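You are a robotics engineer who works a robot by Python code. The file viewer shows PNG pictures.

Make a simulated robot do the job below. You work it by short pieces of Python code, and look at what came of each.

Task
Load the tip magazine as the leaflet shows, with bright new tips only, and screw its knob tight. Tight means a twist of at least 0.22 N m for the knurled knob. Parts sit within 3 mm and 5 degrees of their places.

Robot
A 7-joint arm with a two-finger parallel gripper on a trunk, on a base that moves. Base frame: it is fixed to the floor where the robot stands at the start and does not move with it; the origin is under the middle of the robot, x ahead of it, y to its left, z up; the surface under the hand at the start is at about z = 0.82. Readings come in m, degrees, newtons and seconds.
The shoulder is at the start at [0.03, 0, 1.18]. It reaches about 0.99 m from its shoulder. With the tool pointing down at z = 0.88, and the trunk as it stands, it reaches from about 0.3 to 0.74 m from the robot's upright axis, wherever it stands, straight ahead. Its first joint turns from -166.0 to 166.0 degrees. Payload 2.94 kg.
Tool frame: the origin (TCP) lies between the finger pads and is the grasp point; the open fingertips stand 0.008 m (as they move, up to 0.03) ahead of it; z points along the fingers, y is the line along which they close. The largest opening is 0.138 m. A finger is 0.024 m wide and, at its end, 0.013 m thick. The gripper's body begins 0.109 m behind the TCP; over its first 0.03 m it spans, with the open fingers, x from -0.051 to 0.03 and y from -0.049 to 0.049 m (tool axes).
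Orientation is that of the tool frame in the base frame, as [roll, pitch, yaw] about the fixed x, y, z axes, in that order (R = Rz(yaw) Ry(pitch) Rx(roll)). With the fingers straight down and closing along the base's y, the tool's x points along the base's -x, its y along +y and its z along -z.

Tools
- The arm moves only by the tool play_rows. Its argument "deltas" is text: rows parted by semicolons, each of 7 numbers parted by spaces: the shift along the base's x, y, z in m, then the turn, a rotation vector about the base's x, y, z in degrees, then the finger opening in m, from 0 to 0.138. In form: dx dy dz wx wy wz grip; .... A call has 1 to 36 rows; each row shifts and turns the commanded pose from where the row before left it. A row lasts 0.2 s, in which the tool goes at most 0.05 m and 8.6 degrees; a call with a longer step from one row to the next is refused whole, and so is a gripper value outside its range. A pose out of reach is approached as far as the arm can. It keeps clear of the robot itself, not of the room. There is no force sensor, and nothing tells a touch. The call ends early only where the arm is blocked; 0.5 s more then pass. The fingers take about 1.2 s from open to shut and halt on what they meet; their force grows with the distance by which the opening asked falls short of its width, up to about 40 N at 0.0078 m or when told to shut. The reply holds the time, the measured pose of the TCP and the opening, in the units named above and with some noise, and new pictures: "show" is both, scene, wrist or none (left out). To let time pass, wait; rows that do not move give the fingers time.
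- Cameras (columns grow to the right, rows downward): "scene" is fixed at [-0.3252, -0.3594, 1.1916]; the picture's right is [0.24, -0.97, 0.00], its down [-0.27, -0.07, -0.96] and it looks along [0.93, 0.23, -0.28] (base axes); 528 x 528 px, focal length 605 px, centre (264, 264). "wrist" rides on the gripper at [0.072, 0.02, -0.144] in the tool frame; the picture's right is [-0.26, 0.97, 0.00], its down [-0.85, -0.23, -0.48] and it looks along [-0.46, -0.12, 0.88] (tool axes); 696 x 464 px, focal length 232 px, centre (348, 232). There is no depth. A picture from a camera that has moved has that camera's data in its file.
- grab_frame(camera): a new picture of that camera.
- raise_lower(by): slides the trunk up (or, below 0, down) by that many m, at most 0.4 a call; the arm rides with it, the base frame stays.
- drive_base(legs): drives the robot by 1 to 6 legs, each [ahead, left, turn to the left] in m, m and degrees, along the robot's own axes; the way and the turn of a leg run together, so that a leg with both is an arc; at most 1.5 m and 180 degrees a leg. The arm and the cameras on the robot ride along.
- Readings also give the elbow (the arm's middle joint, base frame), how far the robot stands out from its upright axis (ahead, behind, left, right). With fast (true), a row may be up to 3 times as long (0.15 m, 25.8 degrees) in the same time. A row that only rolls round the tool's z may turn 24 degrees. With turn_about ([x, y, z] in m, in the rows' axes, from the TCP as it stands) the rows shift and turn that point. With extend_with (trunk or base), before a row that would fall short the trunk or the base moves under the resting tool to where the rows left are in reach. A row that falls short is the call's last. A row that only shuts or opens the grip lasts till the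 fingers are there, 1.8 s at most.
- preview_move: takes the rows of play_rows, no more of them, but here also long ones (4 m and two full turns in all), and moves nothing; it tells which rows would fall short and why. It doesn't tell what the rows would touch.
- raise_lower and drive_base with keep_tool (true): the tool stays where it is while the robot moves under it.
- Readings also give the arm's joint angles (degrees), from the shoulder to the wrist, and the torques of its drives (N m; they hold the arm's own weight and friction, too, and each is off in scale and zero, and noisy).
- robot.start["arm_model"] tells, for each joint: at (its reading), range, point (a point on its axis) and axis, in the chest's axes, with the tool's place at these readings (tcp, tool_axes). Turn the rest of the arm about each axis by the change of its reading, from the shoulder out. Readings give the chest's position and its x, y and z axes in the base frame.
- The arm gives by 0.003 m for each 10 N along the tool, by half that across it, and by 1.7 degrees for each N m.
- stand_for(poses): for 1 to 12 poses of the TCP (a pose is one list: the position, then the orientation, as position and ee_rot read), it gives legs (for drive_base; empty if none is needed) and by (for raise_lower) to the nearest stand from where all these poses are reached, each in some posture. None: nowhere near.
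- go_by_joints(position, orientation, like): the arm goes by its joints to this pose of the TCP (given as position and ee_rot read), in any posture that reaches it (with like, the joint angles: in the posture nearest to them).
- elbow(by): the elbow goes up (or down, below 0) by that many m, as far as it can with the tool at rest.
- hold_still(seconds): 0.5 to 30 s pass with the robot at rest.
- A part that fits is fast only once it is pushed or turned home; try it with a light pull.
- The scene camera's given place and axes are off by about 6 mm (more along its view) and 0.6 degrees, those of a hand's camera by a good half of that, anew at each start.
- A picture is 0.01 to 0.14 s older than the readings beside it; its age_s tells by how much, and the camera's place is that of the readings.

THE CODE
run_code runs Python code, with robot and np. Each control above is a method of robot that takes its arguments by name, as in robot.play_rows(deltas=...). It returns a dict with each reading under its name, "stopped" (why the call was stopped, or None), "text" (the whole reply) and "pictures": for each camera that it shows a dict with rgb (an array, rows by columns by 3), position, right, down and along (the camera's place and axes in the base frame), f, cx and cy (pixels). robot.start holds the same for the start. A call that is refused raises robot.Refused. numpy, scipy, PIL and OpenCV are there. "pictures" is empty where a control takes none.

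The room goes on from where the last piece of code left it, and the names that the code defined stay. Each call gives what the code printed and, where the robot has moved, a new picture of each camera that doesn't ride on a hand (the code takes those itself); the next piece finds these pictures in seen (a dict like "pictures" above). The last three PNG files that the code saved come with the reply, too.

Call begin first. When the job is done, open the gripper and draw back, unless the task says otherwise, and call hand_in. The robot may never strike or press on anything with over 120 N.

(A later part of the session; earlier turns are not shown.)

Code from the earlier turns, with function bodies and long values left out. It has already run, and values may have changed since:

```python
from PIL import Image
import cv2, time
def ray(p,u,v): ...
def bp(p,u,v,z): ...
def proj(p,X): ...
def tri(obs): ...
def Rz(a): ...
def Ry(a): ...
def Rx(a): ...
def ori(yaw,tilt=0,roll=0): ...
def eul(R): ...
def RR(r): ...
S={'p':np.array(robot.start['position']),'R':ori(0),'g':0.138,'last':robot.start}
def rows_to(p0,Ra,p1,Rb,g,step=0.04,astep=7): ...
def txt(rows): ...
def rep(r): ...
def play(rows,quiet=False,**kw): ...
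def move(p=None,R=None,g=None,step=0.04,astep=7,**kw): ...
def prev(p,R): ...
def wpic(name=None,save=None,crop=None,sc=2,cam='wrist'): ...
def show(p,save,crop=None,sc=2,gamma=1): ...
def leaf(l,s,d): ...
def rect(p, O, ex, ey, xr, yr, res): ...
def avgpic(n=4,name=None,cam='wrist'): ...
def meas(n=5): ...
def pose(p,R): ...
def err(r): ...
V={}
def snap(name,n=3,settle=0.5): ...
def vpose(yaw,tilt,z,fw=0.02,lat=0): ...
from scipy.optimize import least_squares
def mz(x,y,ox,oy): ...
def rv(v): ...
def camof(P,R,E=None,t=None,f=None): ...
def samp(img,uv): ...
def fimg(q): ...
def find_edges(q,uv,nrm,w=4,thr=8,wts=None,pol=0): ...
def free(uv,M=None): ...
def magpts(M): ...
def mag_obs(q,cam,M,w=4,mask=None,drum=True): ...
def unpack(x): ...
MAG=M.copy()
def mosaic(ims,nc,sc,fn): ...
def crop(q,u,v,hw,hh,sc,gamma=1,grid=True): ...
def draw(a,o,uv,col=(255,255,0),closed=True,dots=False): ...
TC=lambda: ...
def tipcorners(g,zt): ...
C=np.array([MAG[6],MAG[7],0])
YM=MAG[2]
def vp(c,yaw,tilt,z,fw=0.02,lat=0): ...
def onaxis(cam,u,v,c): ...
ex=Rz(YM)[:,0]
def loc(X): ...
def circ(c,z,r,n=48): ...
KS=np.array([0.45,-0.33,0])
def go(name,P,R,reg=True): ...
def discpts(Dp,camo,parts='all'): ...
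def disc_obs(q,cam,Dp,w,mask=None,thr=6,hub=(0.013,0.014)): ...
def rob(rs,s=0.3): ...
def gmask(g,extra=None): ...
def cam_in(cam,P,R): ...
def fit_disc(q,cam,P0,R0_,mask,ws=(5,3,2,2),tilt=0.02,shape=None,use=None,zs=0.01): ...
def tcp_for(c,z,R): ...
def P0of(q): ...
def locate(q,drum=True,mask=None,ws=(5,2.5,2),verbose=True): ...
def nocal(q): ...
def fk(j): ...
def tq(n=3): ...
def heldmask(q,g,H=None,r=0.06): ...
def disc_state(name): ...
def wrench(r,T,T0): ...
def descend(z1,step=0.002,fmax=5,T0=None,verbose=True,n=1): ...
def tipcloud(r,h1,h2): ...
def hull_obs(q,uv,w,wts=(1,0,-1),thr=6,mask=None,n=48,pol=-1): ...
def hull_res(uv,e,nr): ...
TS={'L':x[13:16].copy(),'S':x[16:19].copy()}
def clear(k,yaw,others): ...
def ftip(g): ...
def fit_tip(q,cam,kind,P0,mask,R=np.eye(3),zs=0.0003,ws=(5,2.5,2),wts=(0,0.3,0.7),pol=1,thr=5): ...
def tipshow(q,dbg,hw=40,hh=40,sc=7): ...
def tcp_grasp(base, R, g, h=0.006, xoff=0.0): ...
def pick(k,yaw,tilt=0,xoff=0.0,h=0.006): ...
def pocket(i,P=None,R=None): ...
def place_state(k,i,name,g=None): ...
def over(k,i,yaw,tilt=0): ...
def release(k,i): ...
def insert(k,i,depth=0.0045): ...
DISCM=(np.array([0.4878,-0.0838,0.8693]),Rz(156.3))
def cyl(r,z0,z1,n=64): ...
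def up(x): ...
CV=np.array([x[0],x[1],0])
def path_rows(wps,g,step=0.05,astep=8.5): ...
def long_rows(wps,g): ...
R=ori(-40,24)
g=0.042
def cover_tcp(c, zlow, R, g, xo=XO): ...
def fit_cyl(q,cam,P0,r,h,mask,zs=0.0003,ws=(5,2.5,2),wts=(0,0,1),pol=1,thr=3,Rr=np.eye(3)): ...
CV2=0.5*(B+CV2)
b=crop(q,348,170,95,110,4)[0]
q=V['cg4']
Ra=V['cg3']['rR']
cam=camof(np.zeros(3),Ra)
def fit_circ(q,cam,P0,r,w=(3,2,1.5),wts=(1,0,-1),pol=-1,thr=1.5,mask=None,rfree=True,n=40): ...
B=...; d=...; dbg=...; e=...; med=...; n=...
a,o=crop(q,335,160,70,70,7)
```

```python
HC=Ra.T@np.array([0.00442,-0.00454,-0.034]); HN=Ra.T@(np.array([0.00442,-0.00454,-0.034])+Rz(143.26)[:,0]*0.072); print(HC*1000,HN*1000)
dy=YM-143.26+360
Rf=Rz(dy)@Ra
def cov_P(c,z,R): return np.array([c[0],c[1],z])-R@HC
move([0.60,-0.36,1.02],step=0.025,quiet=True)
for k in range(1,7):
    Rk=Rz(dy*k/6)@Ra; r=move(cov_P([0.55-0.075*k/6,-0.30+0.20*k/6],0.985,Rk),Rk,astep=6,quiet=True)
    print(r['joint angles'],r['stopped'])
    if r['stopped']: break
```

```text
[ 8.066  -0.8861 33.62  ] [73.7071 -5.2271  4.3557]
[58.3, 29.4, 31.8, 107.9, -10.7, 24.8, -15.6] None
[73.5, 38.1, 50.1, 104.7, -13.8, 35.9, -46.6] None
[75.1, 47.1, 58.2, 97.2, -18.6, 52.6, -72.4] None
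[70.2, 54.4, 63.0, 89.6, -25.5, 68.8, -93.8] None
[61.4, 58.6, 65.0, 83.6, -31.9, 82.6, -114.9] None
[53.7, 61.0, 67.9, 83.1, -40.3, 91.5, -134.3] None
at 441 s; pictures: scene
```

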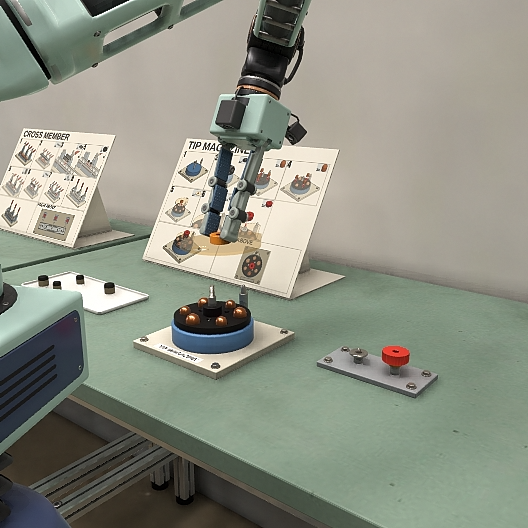

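```python
POST=C+ex*0.072
def cover_state(name,show_=True):
    q=snap(name); tc=TC()
    hubpts=(Ra.T@cyl(0.0155,0,0.012).T).T+HC
    m=gmask(0.03,[proj(tc,hubpts)])
    cam=locate(q,drum=False,mask=m,ws=(4,2,1.5))
    extra=[proj(cam,tipcloud(*TS['L' if j%2==0 else 'S'])*1.05+pocket(j)-[0,0,0.009]) for j in range(6)]+[proj(tc,hubpts),proj(cam,np.vstack([circ(POST,0.84,0.006),circ(POST,0.896,0.005)]))]
    P,Rd=fit_disc(q,cam,DISCM[0],DISCM[1],gmask(0.03,extra),tilt=0.002,ws=(2,2),zs=0.001)
    h=q['P']+q['R']@HC; n=q['P']+q['R']@HN
    print('hub-C',np.round((h-C)*1000,2),'nose-post',np.round((n-POST)*1000,2))
    a,o=crop(q,335,165,85,95,4,0.8); draw(a,o,proj(cam,magpts(MAG)[0]),(255,0,0),dots=True)
    draw(a,o,proj(cam,circ(h,h[2]+0.011,0.006)));draw(a,o,proj(cam,circ(n,n[2]-0.0015,0.004)));draw(a,o,proj(cam,circ(POST,0.8815,0.006)),(0,255,255));draw(a,o,proj(cam,circ(C,0.913,0.003)),(0,255,255))
    return h-C,n-POST,a
move(cov_P(C,0.95,Rf),Rf,step=0.015,quiet=True); r=move(cov_P(C,0.928,Rf),Rf,step=0.008); print(r['joint angles'],err(r))
eh,en,a=cover_state('cp0'); Image.fromarray(a).save('a.png')
sp=avgpic(3,cam='scene'); show(sp,'b.png',(150,230,290,350),6)
```

```text
t 443.1 pos [0.4927, -0.0896, 0.9646] rot [179.1, 23.9, -28.9] g 0.0298 stop None
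[50.3, 66.2, 65.1, 82.8, -43.7, 87.0, -132.5] (array([-0.3, -2. ,  2.6]), array([-0.37,  0.09, -0.23]))
loc n 51 med 0.085 dP [-1.2  -3.1   1.06] dR [-0.06 -0.03 -0.28] read [-0.3 -2.2  2.3]
disc n 35 med 0.140 P [488.42 -84.88 869.67] eul [ -0.02  -0.03 150.99]
hub-C [ -1.17  -3.1  929.06] nose-post [ -1.32  -3.42 929.12]
at 444 s; pictures: scene, a.png, b.png
```

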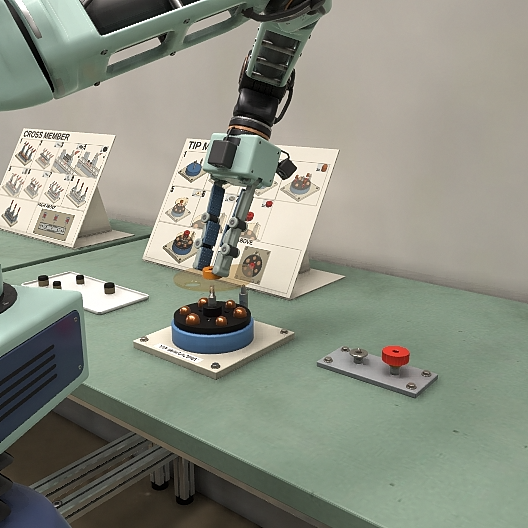

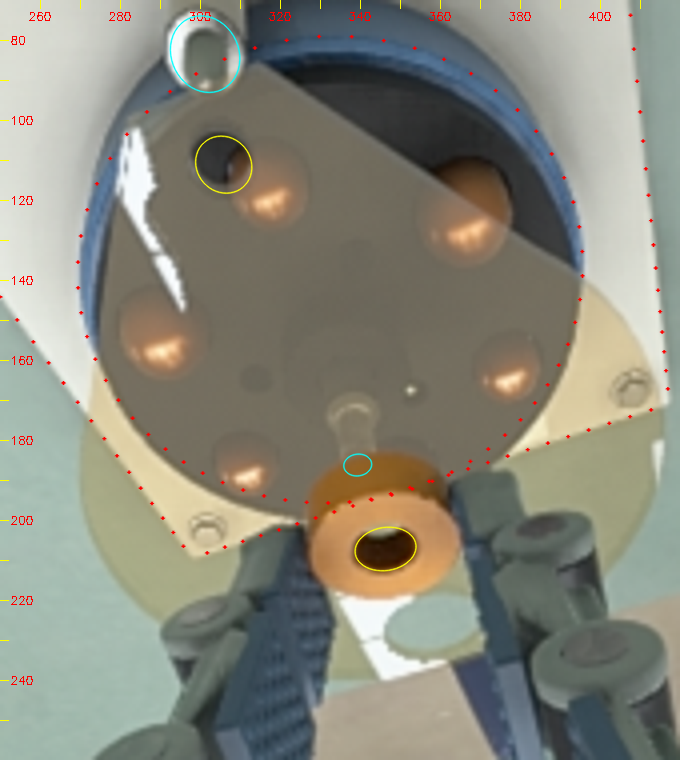

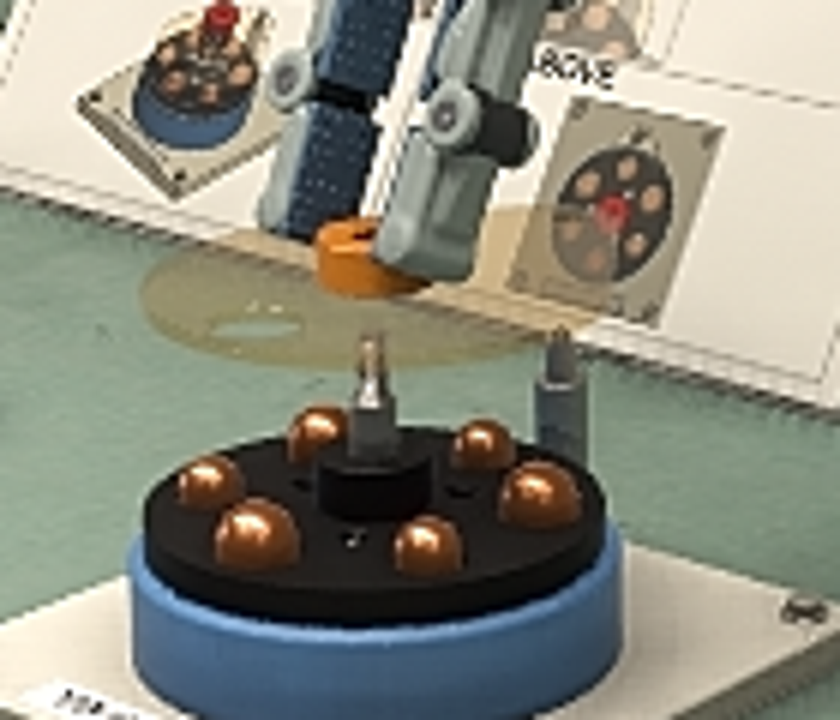

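```python
move(S['p']+[0.0012,0.003,-0.006],Rz(0.2)@S['R'],quiet=True)
eh,en,a=cover_state('cp1')
move(S['p']+[-eh[0]*0.6,-eh[1]*0.6,-0.002],quiet=True)
zoff=S['p'][2]-(eh[2]-0.002)
ok,T0=descend(zoff+0.904,0.003,fmax=3)
eh,en,b=cover_state('cp2'); mosaic([a,b],2,1,'a.png')
```

```text
loc n 49 med 0.058 dP [-0.63 -2.77  0.15] dR [-0.06 -0.07 -0.06] read [-1.7 -1.5  1.1]
disc n 33 med 0.128 P [488.71 -84.96 869.7 ] eul [  0.01  -0.02 151.53]
hub-C [  0.61   0.18 922.14] nose-post [  0.68   0.34 922.26]
z 0.9510 read [-1.5 -0.3  1.6] Fz -0.1 W [ 0.5  0.2 -0.2] [-0.02  0.13  0.04] g 0.0298
z 0.9480 read [-1.3 -0.2  0.1] Fz -0.6 W [-0.6  0.1 -0.5] [ 0.03 -0.18 -0.04] g 0.0298
z 0.9450 read [-0.4  0.2 -0.2] Fz -0.5 W [ 1.   0.  -0.4] [0.03 0.33 0.04] g 0.0298
z 0.9420 read [-0.8 -0.6 -0.4] Fz -0.5 W [ 0.9 -0.2 -0.4] [0.07 0.25 0.02] g 0.0298
z 0.9390 read [-1.1 -0.3 -1.4] Fz -0.4 W [ 0.8 -0.  -0.4] [0.04 0.21 0.05] g 0.0298
z 0.9379 read [-0.4 -2.8  0.9] Fz -0.4 W [ 1.3 -0.2 -0.3] [0.08 0.35 0.04] g 0.0298
loc n 41 med 0.067 dP [-0.44 -3.34  0.32] dR [-0.04 -0.04 -0.06] read [-0.4 -2.7  1. ]
disc n 31 med 0.136 P [488.97 -85.17 869.77] eul [ -0.01  -0.04 154.51]
hub-C [  0.41  -0.49 904.18] nose-post [  0.48  -0.32 904.24]
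at 453 s; pictures: scene, a.png
```

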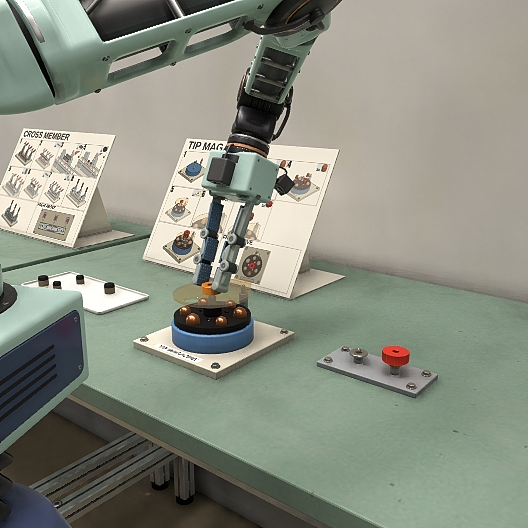

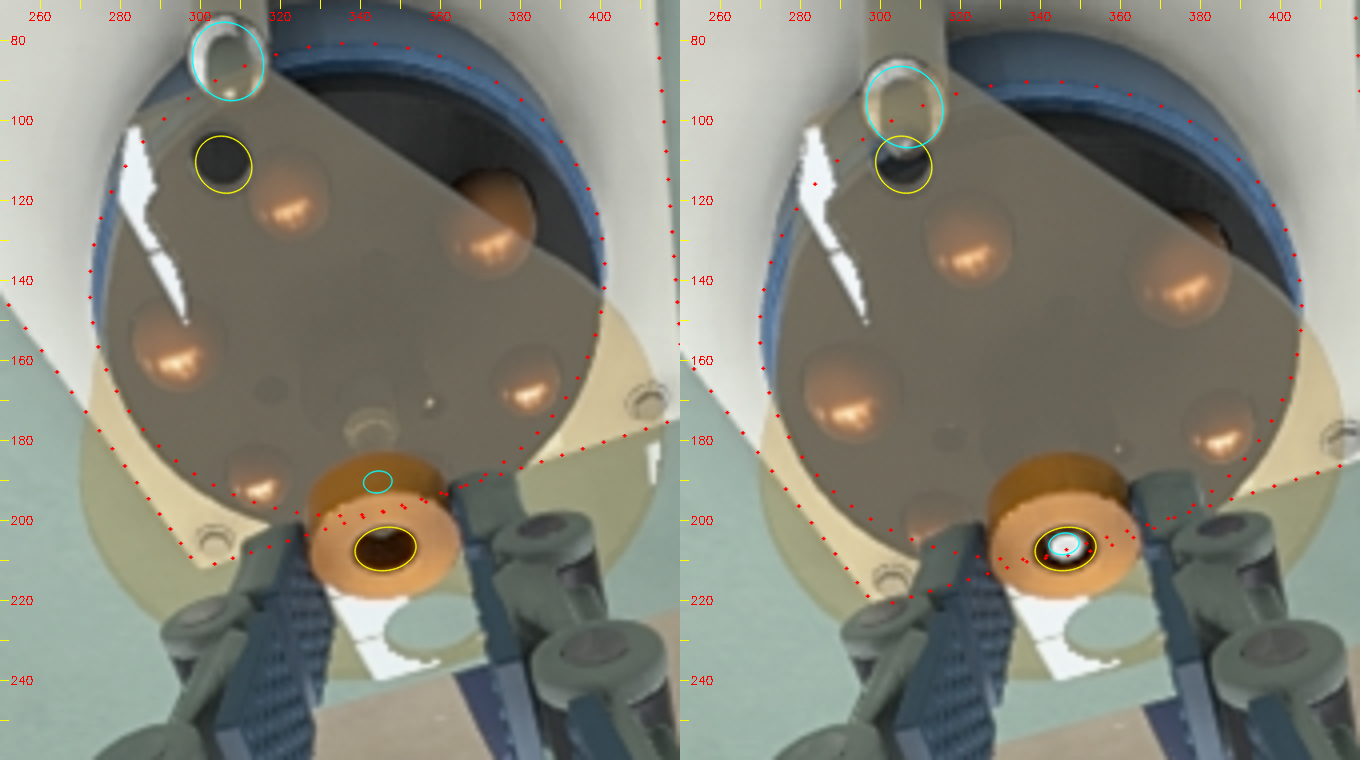

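```python
zoff=S['p'][2]-eh[2]
move(S['p']+[-0.0002,0.0002,-0.002],quiet=True)
ok,T0=descend(zoff+0.882,0.0015,fmax=3)
eh,en,b=cover_state('cp3'); Image.fromarray(b).save('a.png')
sp=avgpic(3,cam='scene'); show(sp,'b.png',(150,250,290,360),6)
```

```text
z 0.9344 read [-2.  -1.9 -0.1] Fz 0.0 W [ 0.7 -0.2 -0.1] [0.05 0.19 0.02] g 0.0298
z 0.9329 read [-2.  -1.9  1.4] Fz 0.0 W [-1.3  0.1  0.1] [-0.03 -0.33 -0.05] g 0.0298
z 0.9314 read [-1.4 -3.1  2.1] Fz 0.0 W [ 0.2 -0.1  0. ] [ 0.03  0.05 -0.02] g 0.0298
z 0.9299 read [-1.  -2.5  1.9] Fz 0.1 W [ 0.4 -0.2  0.1] [0.04 0.11 0.  ] g 0.0298
z 0.9284 read [-0.7 -2.8  0.7] Fz 0.0 W [-2.1 -0.8  1.5] [-0.15  0.18  0.  ] g 0.0298
z 0.9269 read [-0.  -1.7  0.4] Fz -0.6 W [-2.4 -1.6  1.1] [-0.22  0.15 -0.02] g 0.0298
z 0.9254 read [-1.4 -0.5 -0.5] Fz 0.6 W [ 1.2 -2.4  0.8] [-0.11  0.48 -0.01] g 0.0298
z 0.9239 read [-1.  -2.1  1.5] Fz 0.2 W [-0.7 -1.5  1.4] [-0.16  0.49  0.  ] g 0.0298
z 0.9224 read [-0.3 -1.6  0.8] Fz 0.7 W [-1.4 -2.4  2. ] [-0.25  0.29  0.  ] g 0.0298
z 0.9209 read [-0.2 -0.9  0.5] Fz 1.4 W [-0.6 -2.8  2.5] [-0.23  0.45  0.04] g 0.0298
z 0.9194 read [-0.2 -1.1  1.9] Fz 4.3 W [-1.5 -2.   5.8] [-0.09  0.5  -0.01] g 0.0298
loc n 39 med 0.084 dP [-0.85 -3.32  2.18] dR [-0.05 -0.03 -0.26] read [-0.2 -1.1  1.9]
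disc n 26 med 0.151 P [488.06 -84.87 869.  ] eul [ -0.03  -0.02 156.04]
hub-C [ -0.19  -0.24 887.54] nose-post [ -0.23  -0.32 887.6 ]
at 465 s; pictures: scene, a.png, b.png
```

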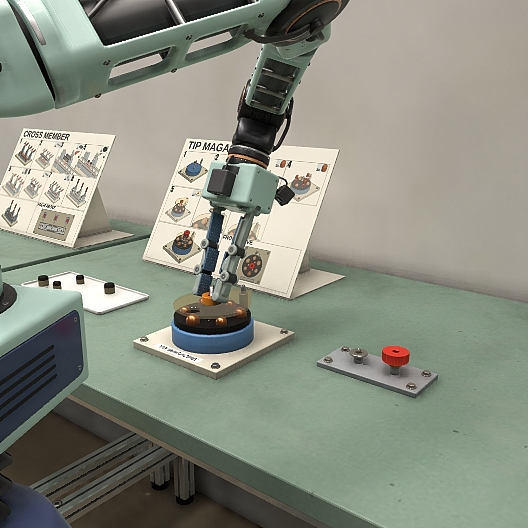

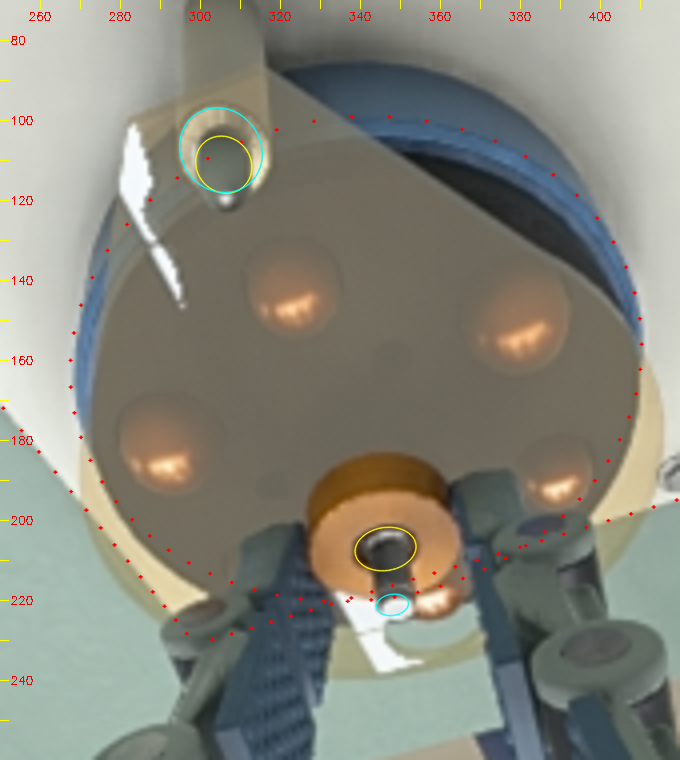

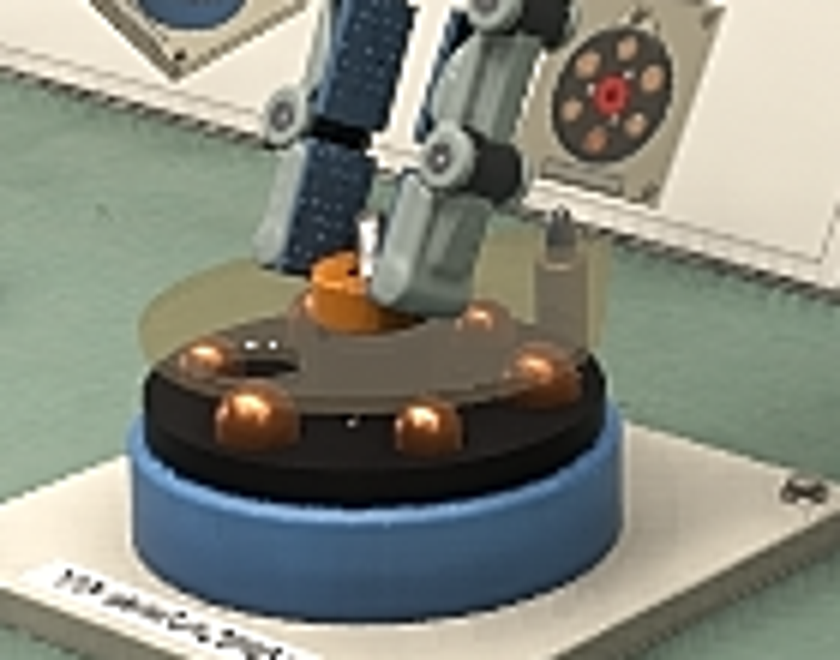

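```python
move(S['p']+[0,0,0.0015],quiet=True)
play([[0,0,0,0,0,0,0.046]],quiet=True)
move(S['p']+[0,0,0.03],step=0.008,quiet=True); move(S['p']+[0,0,0.06],step=0.02,quiet=True)
play([[0,0,0,0,0,0,0.138]],quiet=True)
move(*vp(C,100,24,1.01,0.0),quiet=True)
move(*vp(C,55,30,1.0,0.0),quiet=True)
r=move(*vp(C,50,58,0.955,0.025)); q=snap('ms2'); print(q['j']); locate(q,drum=False)
a,o=crop(q,310,130,170,130,4,0.8); Image.fromarray(a).save('a.png')
```

```text
t 475.1 pos [0.5032, -0.0646, 0.9549] rot [179.8, 57.9, -130.1] g 0.1375 stop None
[90.1, 74.9, 66.8, 120.2, -16.6, 21.0, -82.9]
loc n 21 med 0.104 dP [-3.08 -0.88 -0.1 ] dR [-0.08  0.03  0.06] read [-0.8 -0.2  0.2]
at 476 s; pictures: scene, a.png
```

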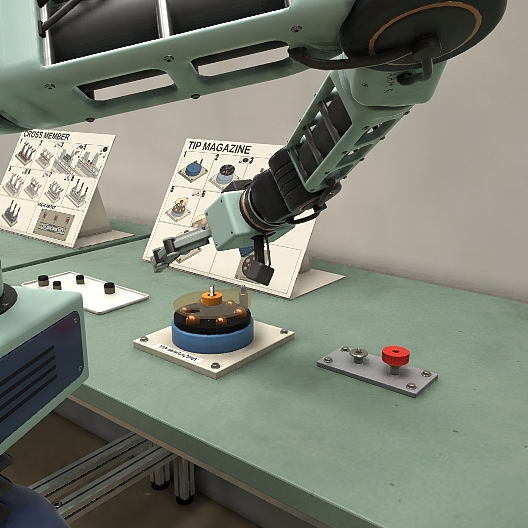

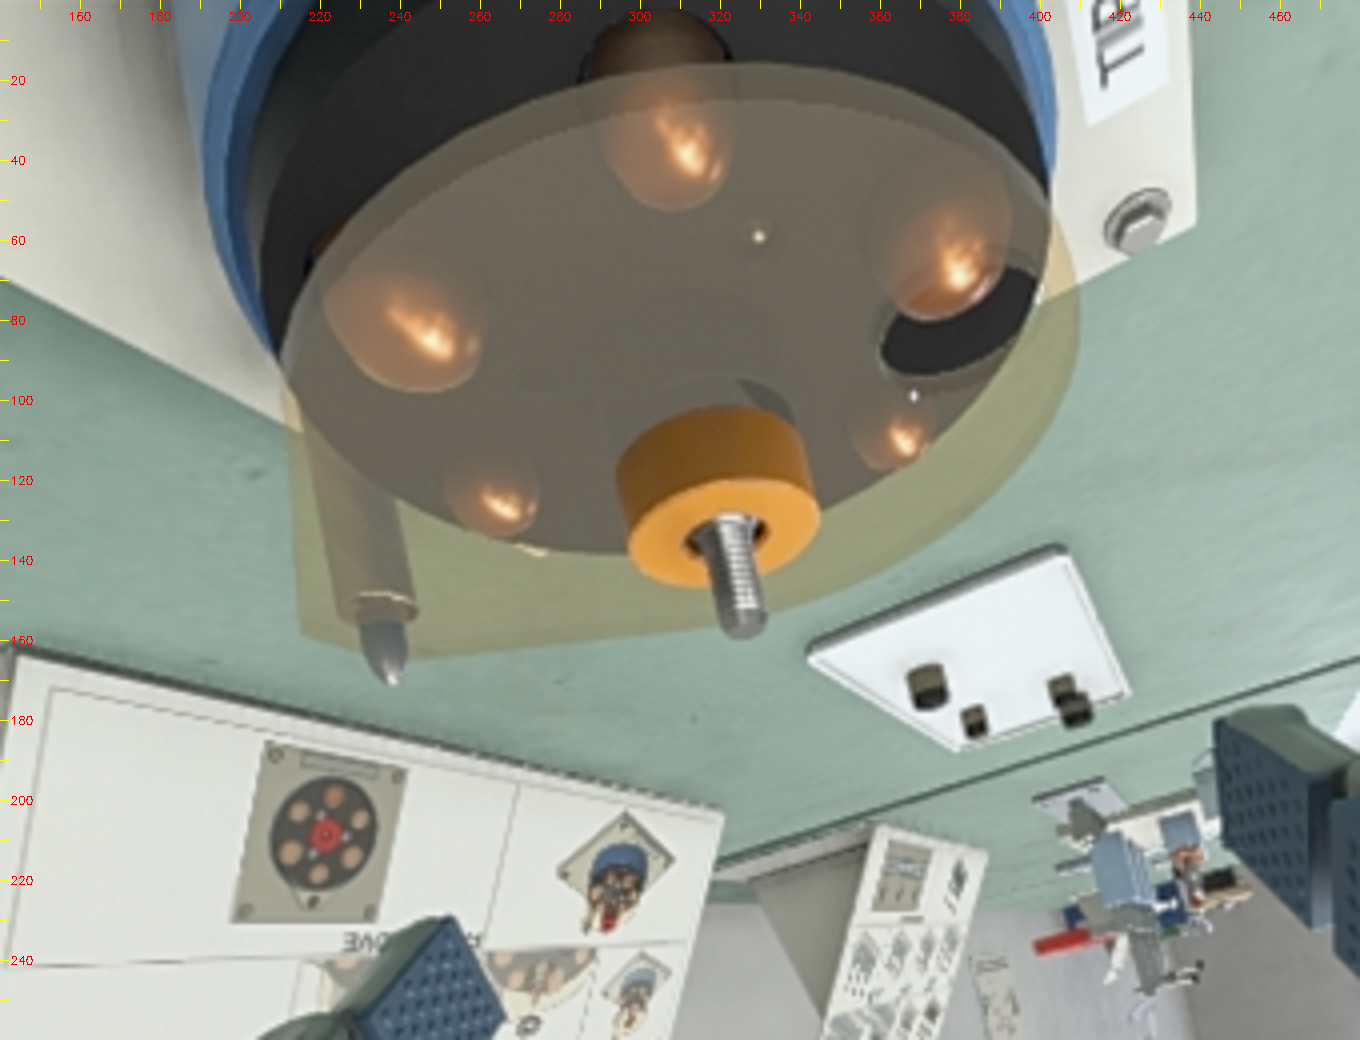

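```python
print('hub top',onaxis(q['cam'],321.3,133.3,C),'thread top',onaxis(q['cam'],326,155,C))
move(*vp(C,45,25,1.03,-0.02),quiet=True)
move([0.46,-0.22,1.04],ori(0,0),quiet=True)
def reset(p,R,like):
    r=robot.go_by_joints(position=[float(v) for v in p],orientation=[float(v) for v in eul(R)],like=like); S['p']=np.array(p,float);S['R']=R;S['last']=r; print(r['joint angles'],r['stopped'],err(r))
reset([0.46,-0.28,1.04],ori(-25),[33,30,0,100,0,50,-8])
ims=[]
for n,v in (('k3',(-25,0,0.91,0.04)),('k4',(-25,55,0.895,0.03)),('k5',(-70,25,0.905,0.03)),('k6',(25,20,0.905,0.03))):
    q=go(n,*vp(KS,*v)); ims.append(crop(q,*proj(q['cam'],KS+[0,0,0.842]),90,60,4)[0])
mosaic(ims,2,1,'a.png')
```

```text
hub top (np.float64(0.8975041399361203), array([-0.37,  0.42]), np.float64(0.6258421962678713)) thread top (np.float64(0.9118389968488538), array([-0.28,  0.32]), np.float64(0.6209109843777297))
[33.5, 28.8, 0.5, 95.0, -0.1, 56.2, -7.9] None (array([-0.1,  1.2,  0.4]), array([ 0.09, -0.04, -0.1 ]))
k3 (array([ 1.3,  2. , -2. ]), array([ 0.05, -0.13,  0.1 ])) [37.0, 48.6, 0.0, 84.1, 0.2, 47.3, -12.2] None
k4 (array([ 0.7,  0.7, -0.4]), array([ 0.2 ,  0.02, -0.15])) [70.2, 52.1, 26.5, 128.1, -13.2, -44.8, -23.7] None
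k5 (array([ 0.3,  1.2, -1. ]), array([-0.16,  0.14,  0.02])) [37.5, 40.0, 6.3, 109.6, 116.6, -21.1, -85.1] None
k6 (array([-3.1, -8.3,  0.2]), array([ -0.63,  -1.31, -20.75])) [95.0, 81.9, 80.4, 106.7, 91.5, -57.7, -172.6] None
at 491 s; pictures: scene, a.png
```

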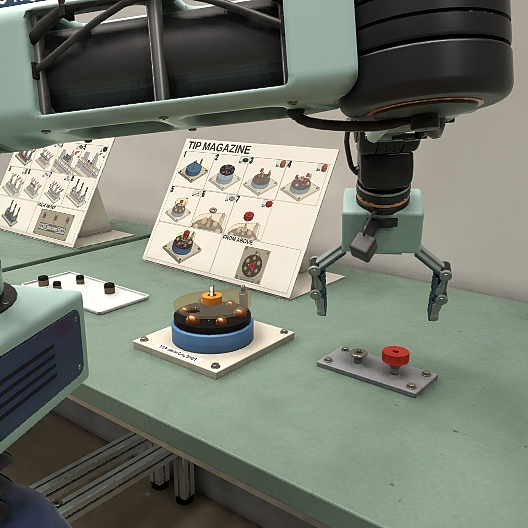

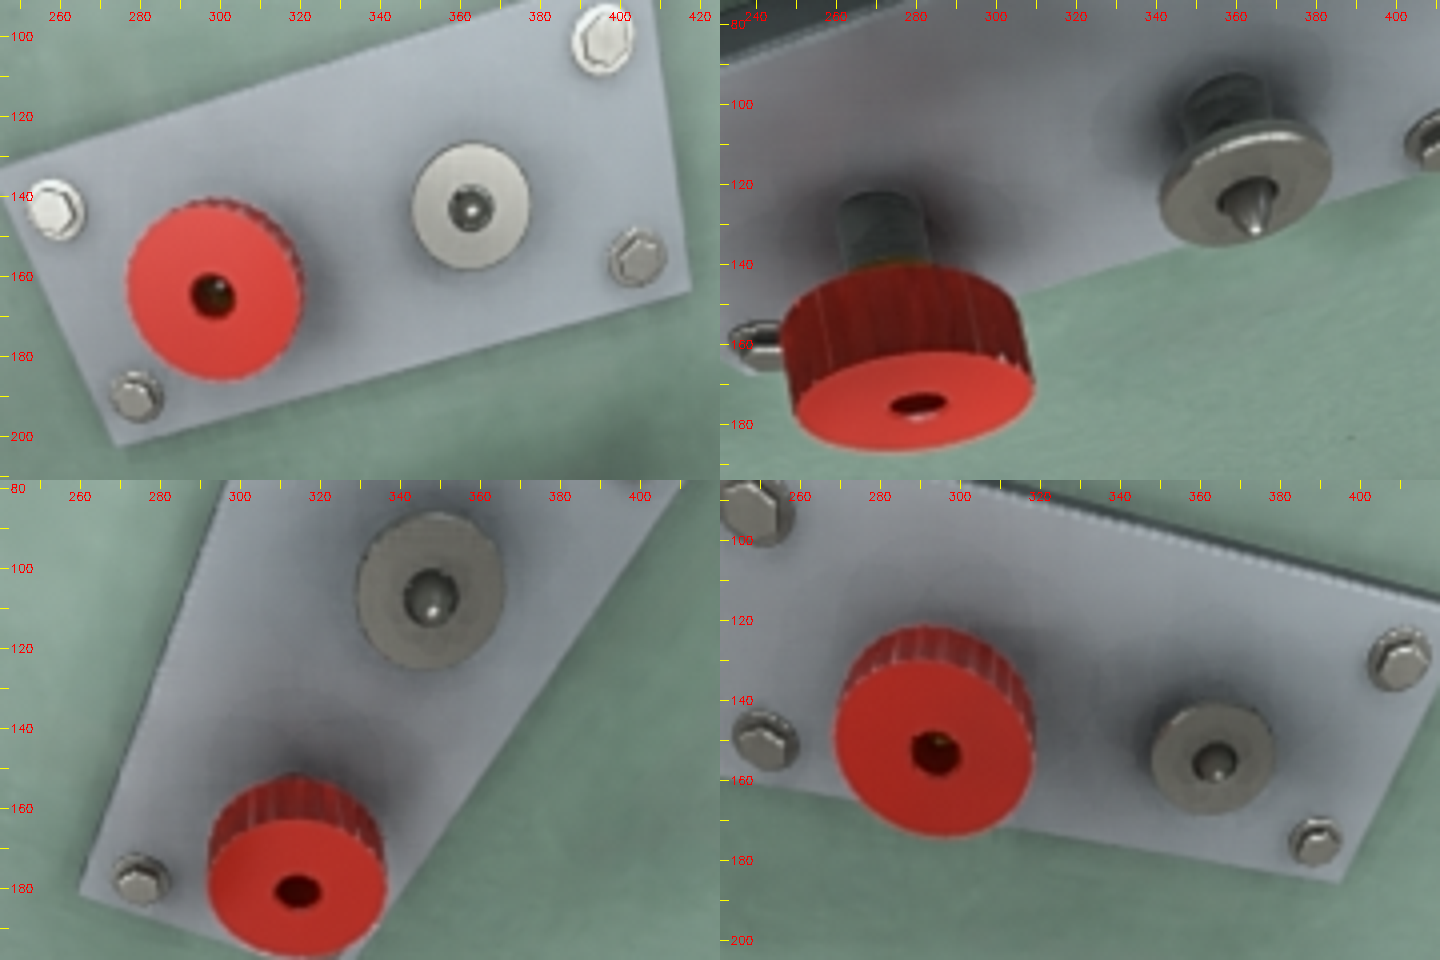

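```python
print(S['last']['text'])
S['p']=np.array(S['last']['position']);S['R']=RR(S['last'])
r=move(S['p']+[0,0,0.12],Rz(-20)@S['R'],step=0.02); print(r['text'])
```

```text
time_s: 491.0
position: [0.4741, -0.3256, 0.9052]
ee_rot: [-179.0, 21.1, -175.4]
gripper_width: 0.1375
joint angles: [95.0, 81.9, 80.4, 106.7, 91.5, -57.7, -172.6]
joint torques: [0.17, -18.09, 7.64, -0.92, -0.25, 0.96, -0.13]
elbow: [0.033, -0.3581, 1.2271]
trunk travel left (down, up): [-0.4, 0.054]
robot x, y, heading: [-0.0005, 0.0002, 0.2]
stands out: [0.494, 0.283, 0.283, 0.42]
chest position: [0.0001, -0.0001, 1.1805]
chest axes: [[1.0, 0.0, 0.0], [0.0, 1.0, 0.0], [0.0, 0.0, 1.0]]
t 492.7 pos [0.4728, -0.3271, 1.0263] rot [-179.2, 21.0, 164.4] g 0.1375 stop None
time_s: 492.7
position: [0.4728, -0.3271, 1.0263]
ee_rot: [-179.2, 21.0, 164.4]
gripper_width: 0.1375
joint angles: [95.4, 69.3, 90.2, 108.3, 98.5, -65.8, -149.4]
joint torques: [0.33, -16.06, 7.49, -2.86, -0.54, 0.9, -0.11]
elbow: [0.0307, -0.3386, 1.305]
joints allow a turn about the tool's z of: [360.0, -20.0]
trunk travel left (down, up): [-0.4, 0.054]
robot x, y, heading: [-0.0005, 0.0002, 0.2]
stands out: [0.509, 0.283, 0.283, 0.413]
chest position: [0.0002, -0.0003, 1.1776]
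chest axes: [[1.0, 0.0, 0.0001], [0.0, 1.0, 0.0001], [-0.0001, -0.0001, 1.0]]
at 493 s; pictures: scene
```

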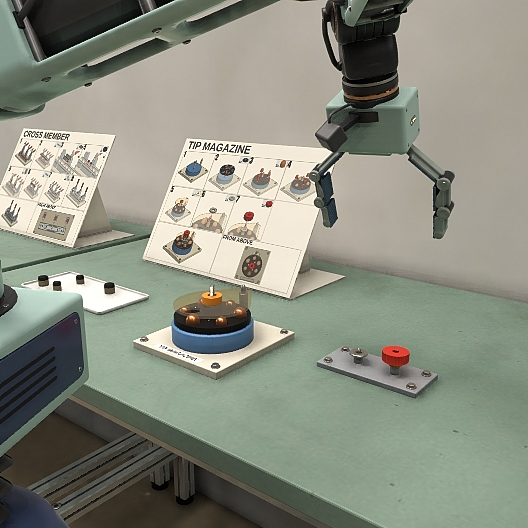

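```python
move(S['p']+[-0.02,0.0,0.08],step=0.03)
reset([0.45,-0.30,1.10],ori(-25),[33,28,0,95,0,56,-8]); print(S['last']['text'])
q=V['k6']; q['P']=q['rp'];q['R']=q['rR'];q['cam']=camof(q['P'],q['R'])
ns=['k3','k4','k5','k6']
Kt,r1=tri([(V['k3']['cam'],298.3,165),(V['k4']['cam'],280.5,175),(V['k5']['cam'],314.5,181),(V['k6']['cam'],294,153.3)]); print(Kt,r1)
Wt,r2=tri([(V['k3']['cam'],363,142.7),(V['k4']['cam'],363,122),(V['k5']['cam'],347.7,107),(V['k6']['cam'],363.6,155.7)]); print(Wt,r2)
x=np.r_[Kt[0],Kt[1],Kt[2]-0.014,Kt[2],0.017,Wt[0],Wt[1],Wt[2]-0.003,Wt[2],0.012,np.zeros(24)]
def up(x): return [cyl(x[4],x[2],x[3])+[x[0],x[1],0],cyl(x[9],x[7],x[8])+[x[5],x[6],0]],[camof(V[n]['P']+x[10+6*i:13+6*i],rv(x[13+6*i:16+6*i])@V[n]['R']) for i,n in enumerate(ns)]
for w in (5,3,2):
    cls,cams=up(x); obs=[[hull_obs(V[n],proj(c,cls[0]),w,wts=(0,0.5,0.5),pol=1,n=60,thr=3),hull_obs(V[n],proj(c,cls[1]),w,wts=None,pol=0,n=60,thr=4)] for n,c in zip(ns,cams)]
    def res(x,only=False):
        cls,cams=up(x); rs=np.concatenate([hull_res(proj(c,cls[j]),*o[j]) for c,o in zip(cams,obs) for j in (0,1)])
        if only: return rs
        pv=x[10:].reshape(-1,6); return np.concatenate([rob(rs,0.3 if w<4 else 1),(pv[:,:3]/0.001).ravel(),(pv[:,3:]/0.002).ravel()])
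    x=least_squares(res,x,x_scale=1e-3).x; print(len(res(x,True)),np.median(np.abs(res(x,True))))
print(x[:5]*1000,x[5:10]*1000,x[10:].reshape(-1,6)*1000); KN=x[:5].copy(); WA=x[5:10].copy(); cls,cams=up(x); ims=[]
for n,c in zip(ns,cams):
    V[n]['cam']=c; a,o=crop(V[n],*proj(c,KS+[0,0,0.842]),90,60,4,0.7)
    for cl in cls: draw(a,o,cv2.convexHull(proj(c,cl).astype(np.float32))[:,0])
    draw(a,o,proj(c,circ(WA,WA[3],0.0042)),(0,255,255));draw(a,o,proj(c,circ(KN,KN[3],0.004)),(0,255,255)); ims.append(a)
mosaic(ims,2,1,'a.png')
c=V['k4']['cam']; print('pin tip',onaxis(c,365.3,133,WA),'washer post base',onaxis(c,358,101,WA),'knob post base',onaxis(c,271,128,KN))
sp=avgpic(3,cam='scene'); show(sp,'b.png',(320,330,440,400),9,0.7)
```

```text
t 493.7 pos [0.4551, -0.3302, 1.1051] rot [-179.3, 21.0, 164.5] g 0.1375 stop None
[35.7, 25.3, 0.2, 89.9, -0.2, 64.8, -10.2] None (array([0.1, 0.2, 0.6]), array([-0.13, -0.05, -0.2 ]))
time_s: 498.8
position: [0.4501, -0.2998, 1.1006]
ee_rot: [-179.9, 0.1, 154.8]
gripper_width: 0.1375
joint angles: [35.7, 25.3, 0.2, 89.9, -0.2, 64.8, -10.2]
joint torques: [0.4, -18.89, 0.46, -8.67, -0.09, 0.24, -0.15]
elbow: [0.1804, -0.109, 1.4889]
trunk travel left (down, up): [-0.4, 0.054]
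robot x, y, heading: [-0.0005, 0.0002, 0.2]
stands out: [0.503, 0.283, 0.283, 0.387]
chest position: [0.0003, -0.0007, 1.1789]
chest axes: [[1.0, 0.0, 0.0], [0.0, 1.0, 0.0], [0.0, 0.0, 1.0]]
[ 0.4374 -0.3568  0.8603] [array([ 1.6, -0.5]), array([0.7, 0.1]), array([-0.3,  0.5]), array([-1.8, -0.4])]
[ 0.4609 -0.3064  0.8429] [array([ 1.4, -0. ]), array([0.5, 0.3]), array([-0.4,  0.8]), array([-0.9, -0.9])]
480 0.2490658409888482
480 0.19545653493402426
475 0.19290744811303284
[ 437.6726 -356.771   848.1034  860.2744   17.5797] [ 461.1243 -306.48    842.5921  843.4257   12.5513] [[ 0.6204  1.1095 -0.0266  1.0011 -1.1751 -3.02  ]
 [ 0.5693  0.0905 -0.104   2.7293 -0.1307 -0.0692]
 [-0.1946 -0.787  -0.6159 -0.7591  0.4076  1.157 ]
 [-0.9892 -0.42    0.7472 -2.2174  2.1266  2.0774]]
pin tip (np.float64(0.8496972466292018), array([-0.04, -0.1 ]), np.float64(0.5828711728514163)) washer post base (np.float64(0.8289468521346145), array([0.12, 0.28]), np.float64(0.5943908753732484)) knob post base (np.float64(0.8285549681521965), array([-0.21, -0.2 ]), np.float64(0.6254831711007639))
at 499 s; pictures: scene, a.png, b.png
```

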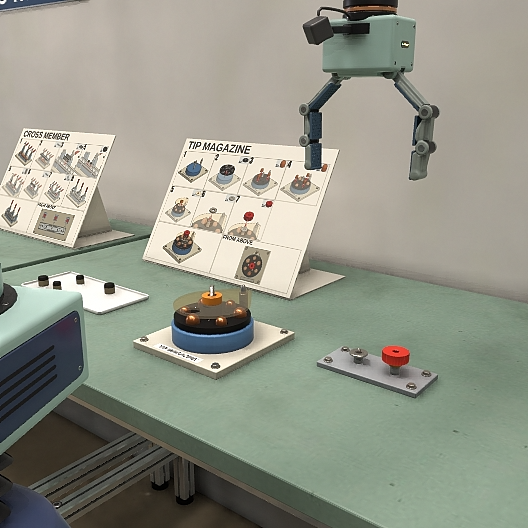

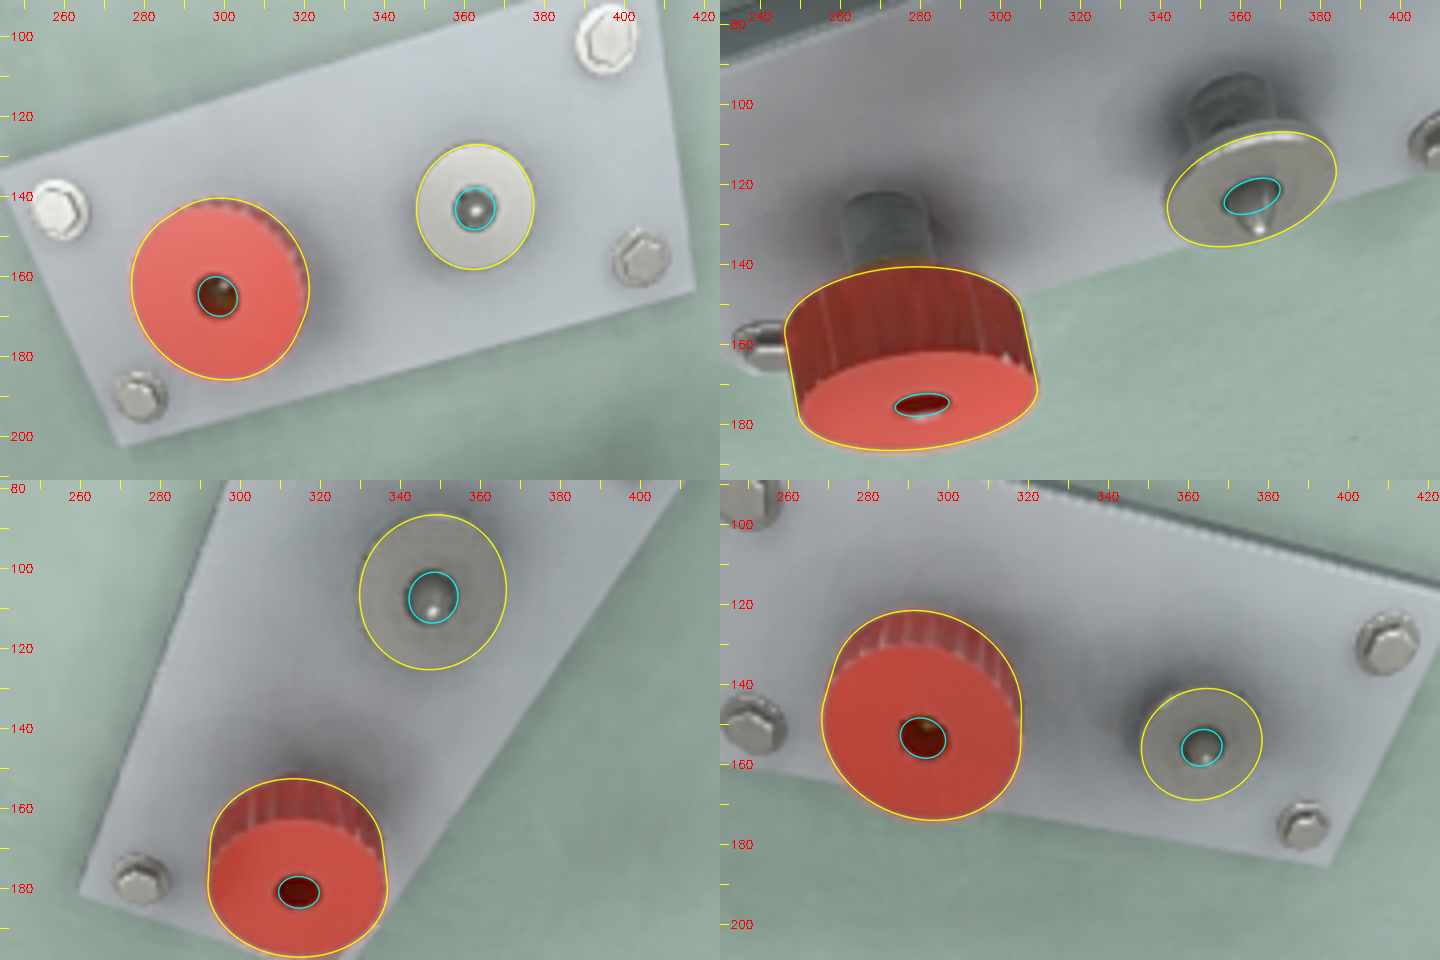

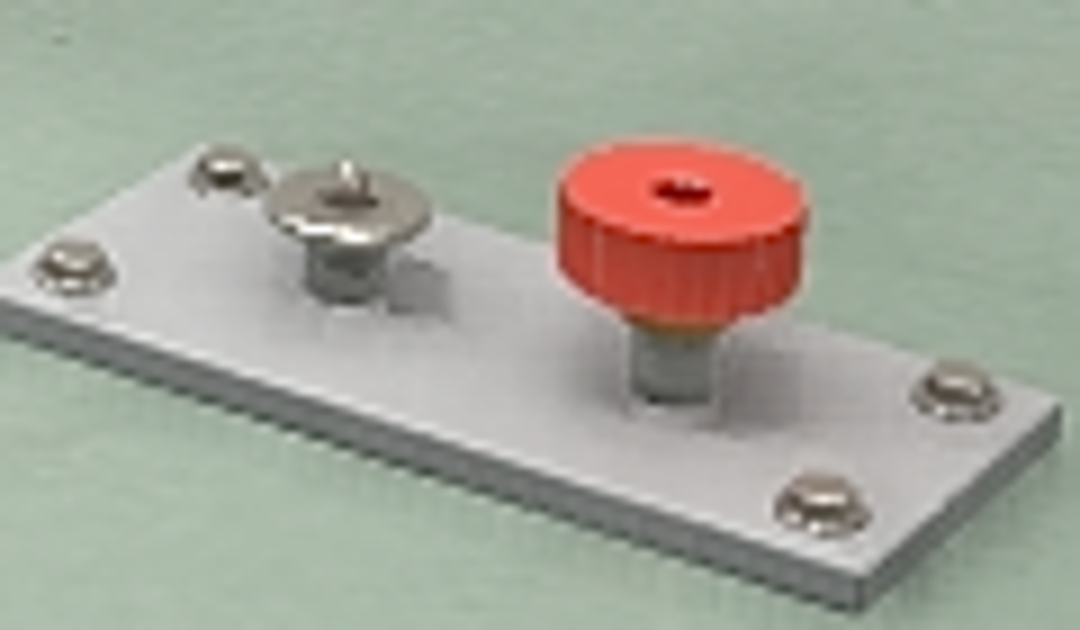

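```python
R=ori(40); g=0.035; W0=np.array([WA[0],WA[1],0.8403])
move(tcp_grasp(W0,R,0.025,0.07),R,g=g,quiet=True); r=move(tcp_grasp(W0,R,0.025,0.014),R,step=0.015); print(r['joint angles'])
def see_washer(name,g,z=0.8433):
    q=snap(name); cam=camof([q['cp'][0],q['cp'][1],P0of(q)[2]],q['cR'])
    B,n,med,dbg=fit_cyl(q,cam,np.array([W0[0],W0[1],z-0.0025]),0.0126,0.0025,gmask(g),wts=None,pol=0,ws=(3,2,1.5),thr=4); print(np.round((B-W0)*1000,2),n,round(med,2),err(S['last'])[0])
    return B,tipshow(q,dbg,45,40,6)
B,a=see_washer('w0',g)
W1=W0.copy(); W1[:2]+=0.7*(B-W0)[:2]
move(tcp_grasp(W1,R,0.025,0.005),R,step=0.005,quiet=True)
ok,T0=descend(tcp_grasp(W1,R,0.025,-0.002)[2],0.0035,fmax=3)
B,b=see_washer('w1',g); print((B-W1)*1000); mosaic([a,b],2,1,'a.png')
sp=avgpic(3,cam='scene'); show(sp,'b.png',(320,320,420,390),9,0.7)
```

```text
t 502.5 pos [0.4597, -0.3045, 0.8849] rot [179.8, 0.2, -139.8] g 0.035 stop None
[43.7, 46.0, 11.3, 95.7, -12.4, 39.5, -66.3]
[ 2.46 -0.73  0.63] 77 0.27 [-0.8  1.7  0.3]
z 0.8721 read [-1.   0.2 -0.7] Fz -0.0 W [ 0.1 -0.2 -0.1] [ 0.01  0.04 -0.01] g 0.035
z 0.8686 read [-1.2  1.6 -0.5] Fz -0.5 W [ 0.8 -0.6 -0.8] [ 0.11  0.24 -0.01] g 0.0357
[ 1.42 -0.72  0.77] 70 0.26 [-1.2  1.5 -0.5]
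[-0.301  -0.2103  0.7694]
at 507 s; pictures: scene, a.png, b.png
```

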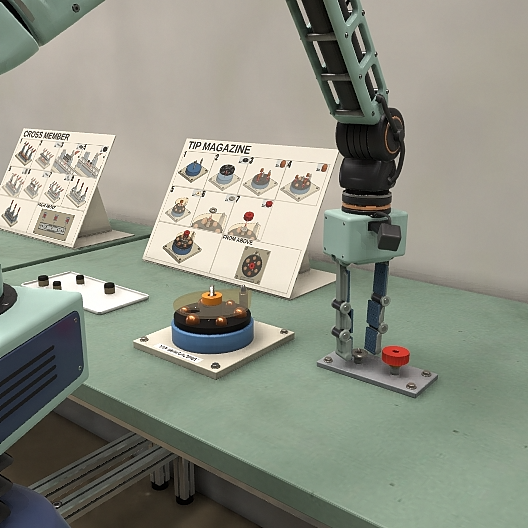

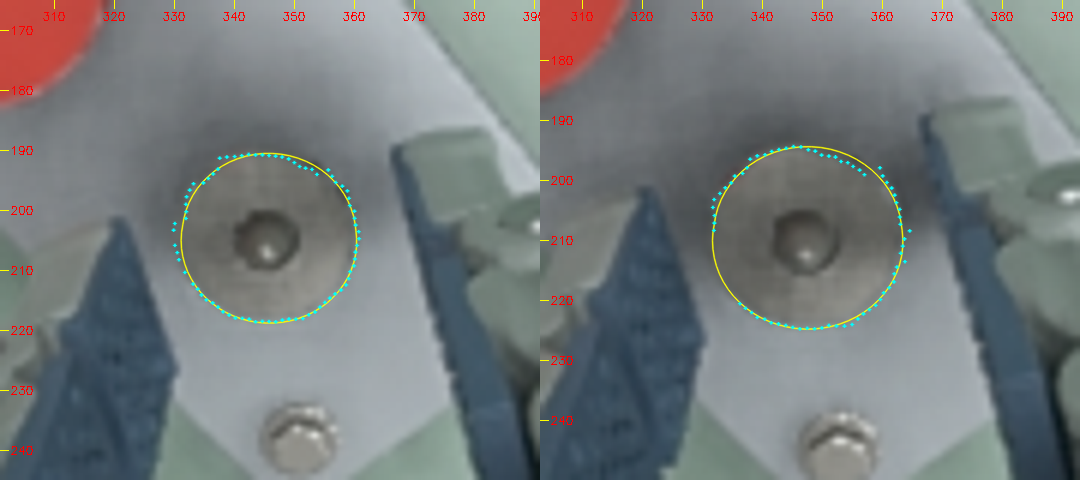

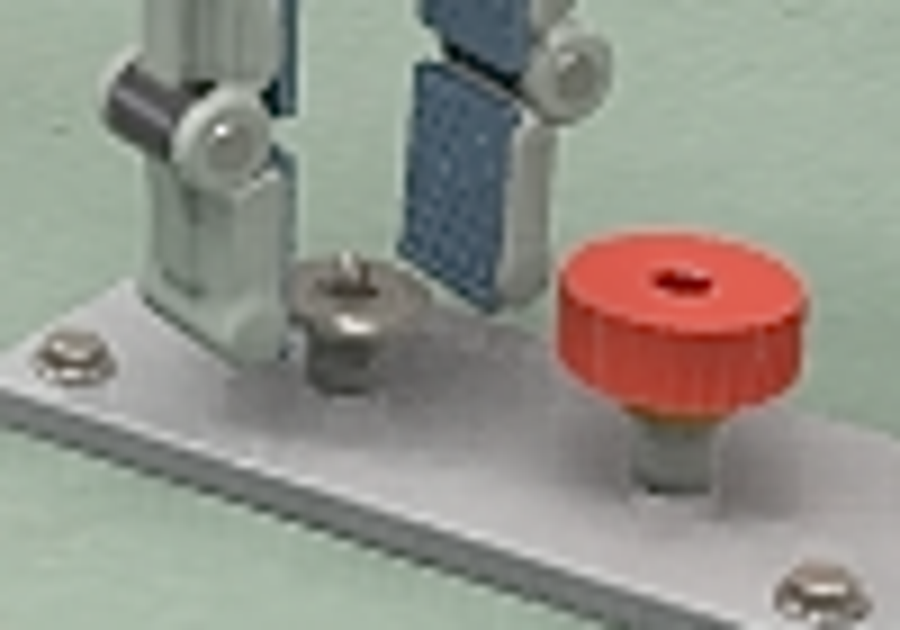

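```python
play([[0,0,0,0,0,0,0.030]],quiet=True); r=play([[0,0,0,0,0,0,0.021]])
q=snap('w2'); a=crop(q,348,208,45,40,6,0.8)[0]; zc=P0of(q)[2]
move(S['p']+[0,0,0.015],step=0.003,quiet=True); r=move(S['p']+[0,0,0.04],step=0.015)
q=snap('w3'); b=crop(q,348,208,45,40,6,0.8)[0]
sp=avgpic(3,cam='scene'); c_=crop(sp,360,325,45,40,6,0.8)[0]
mosaic([a,b,c_],3,1,'a.png')
```

```text
t 508.5 pos [0.461, -0.305, 0.8681] rot [179.8, 0.2, -139.8] g 0.026 stop None
t 511.4 pos [0.4664, -0.3063, 0.9248] rot [179.8, 0.2, -139.8] g 0.026 stop None
at 512 s; pictures: scene, a.png
```

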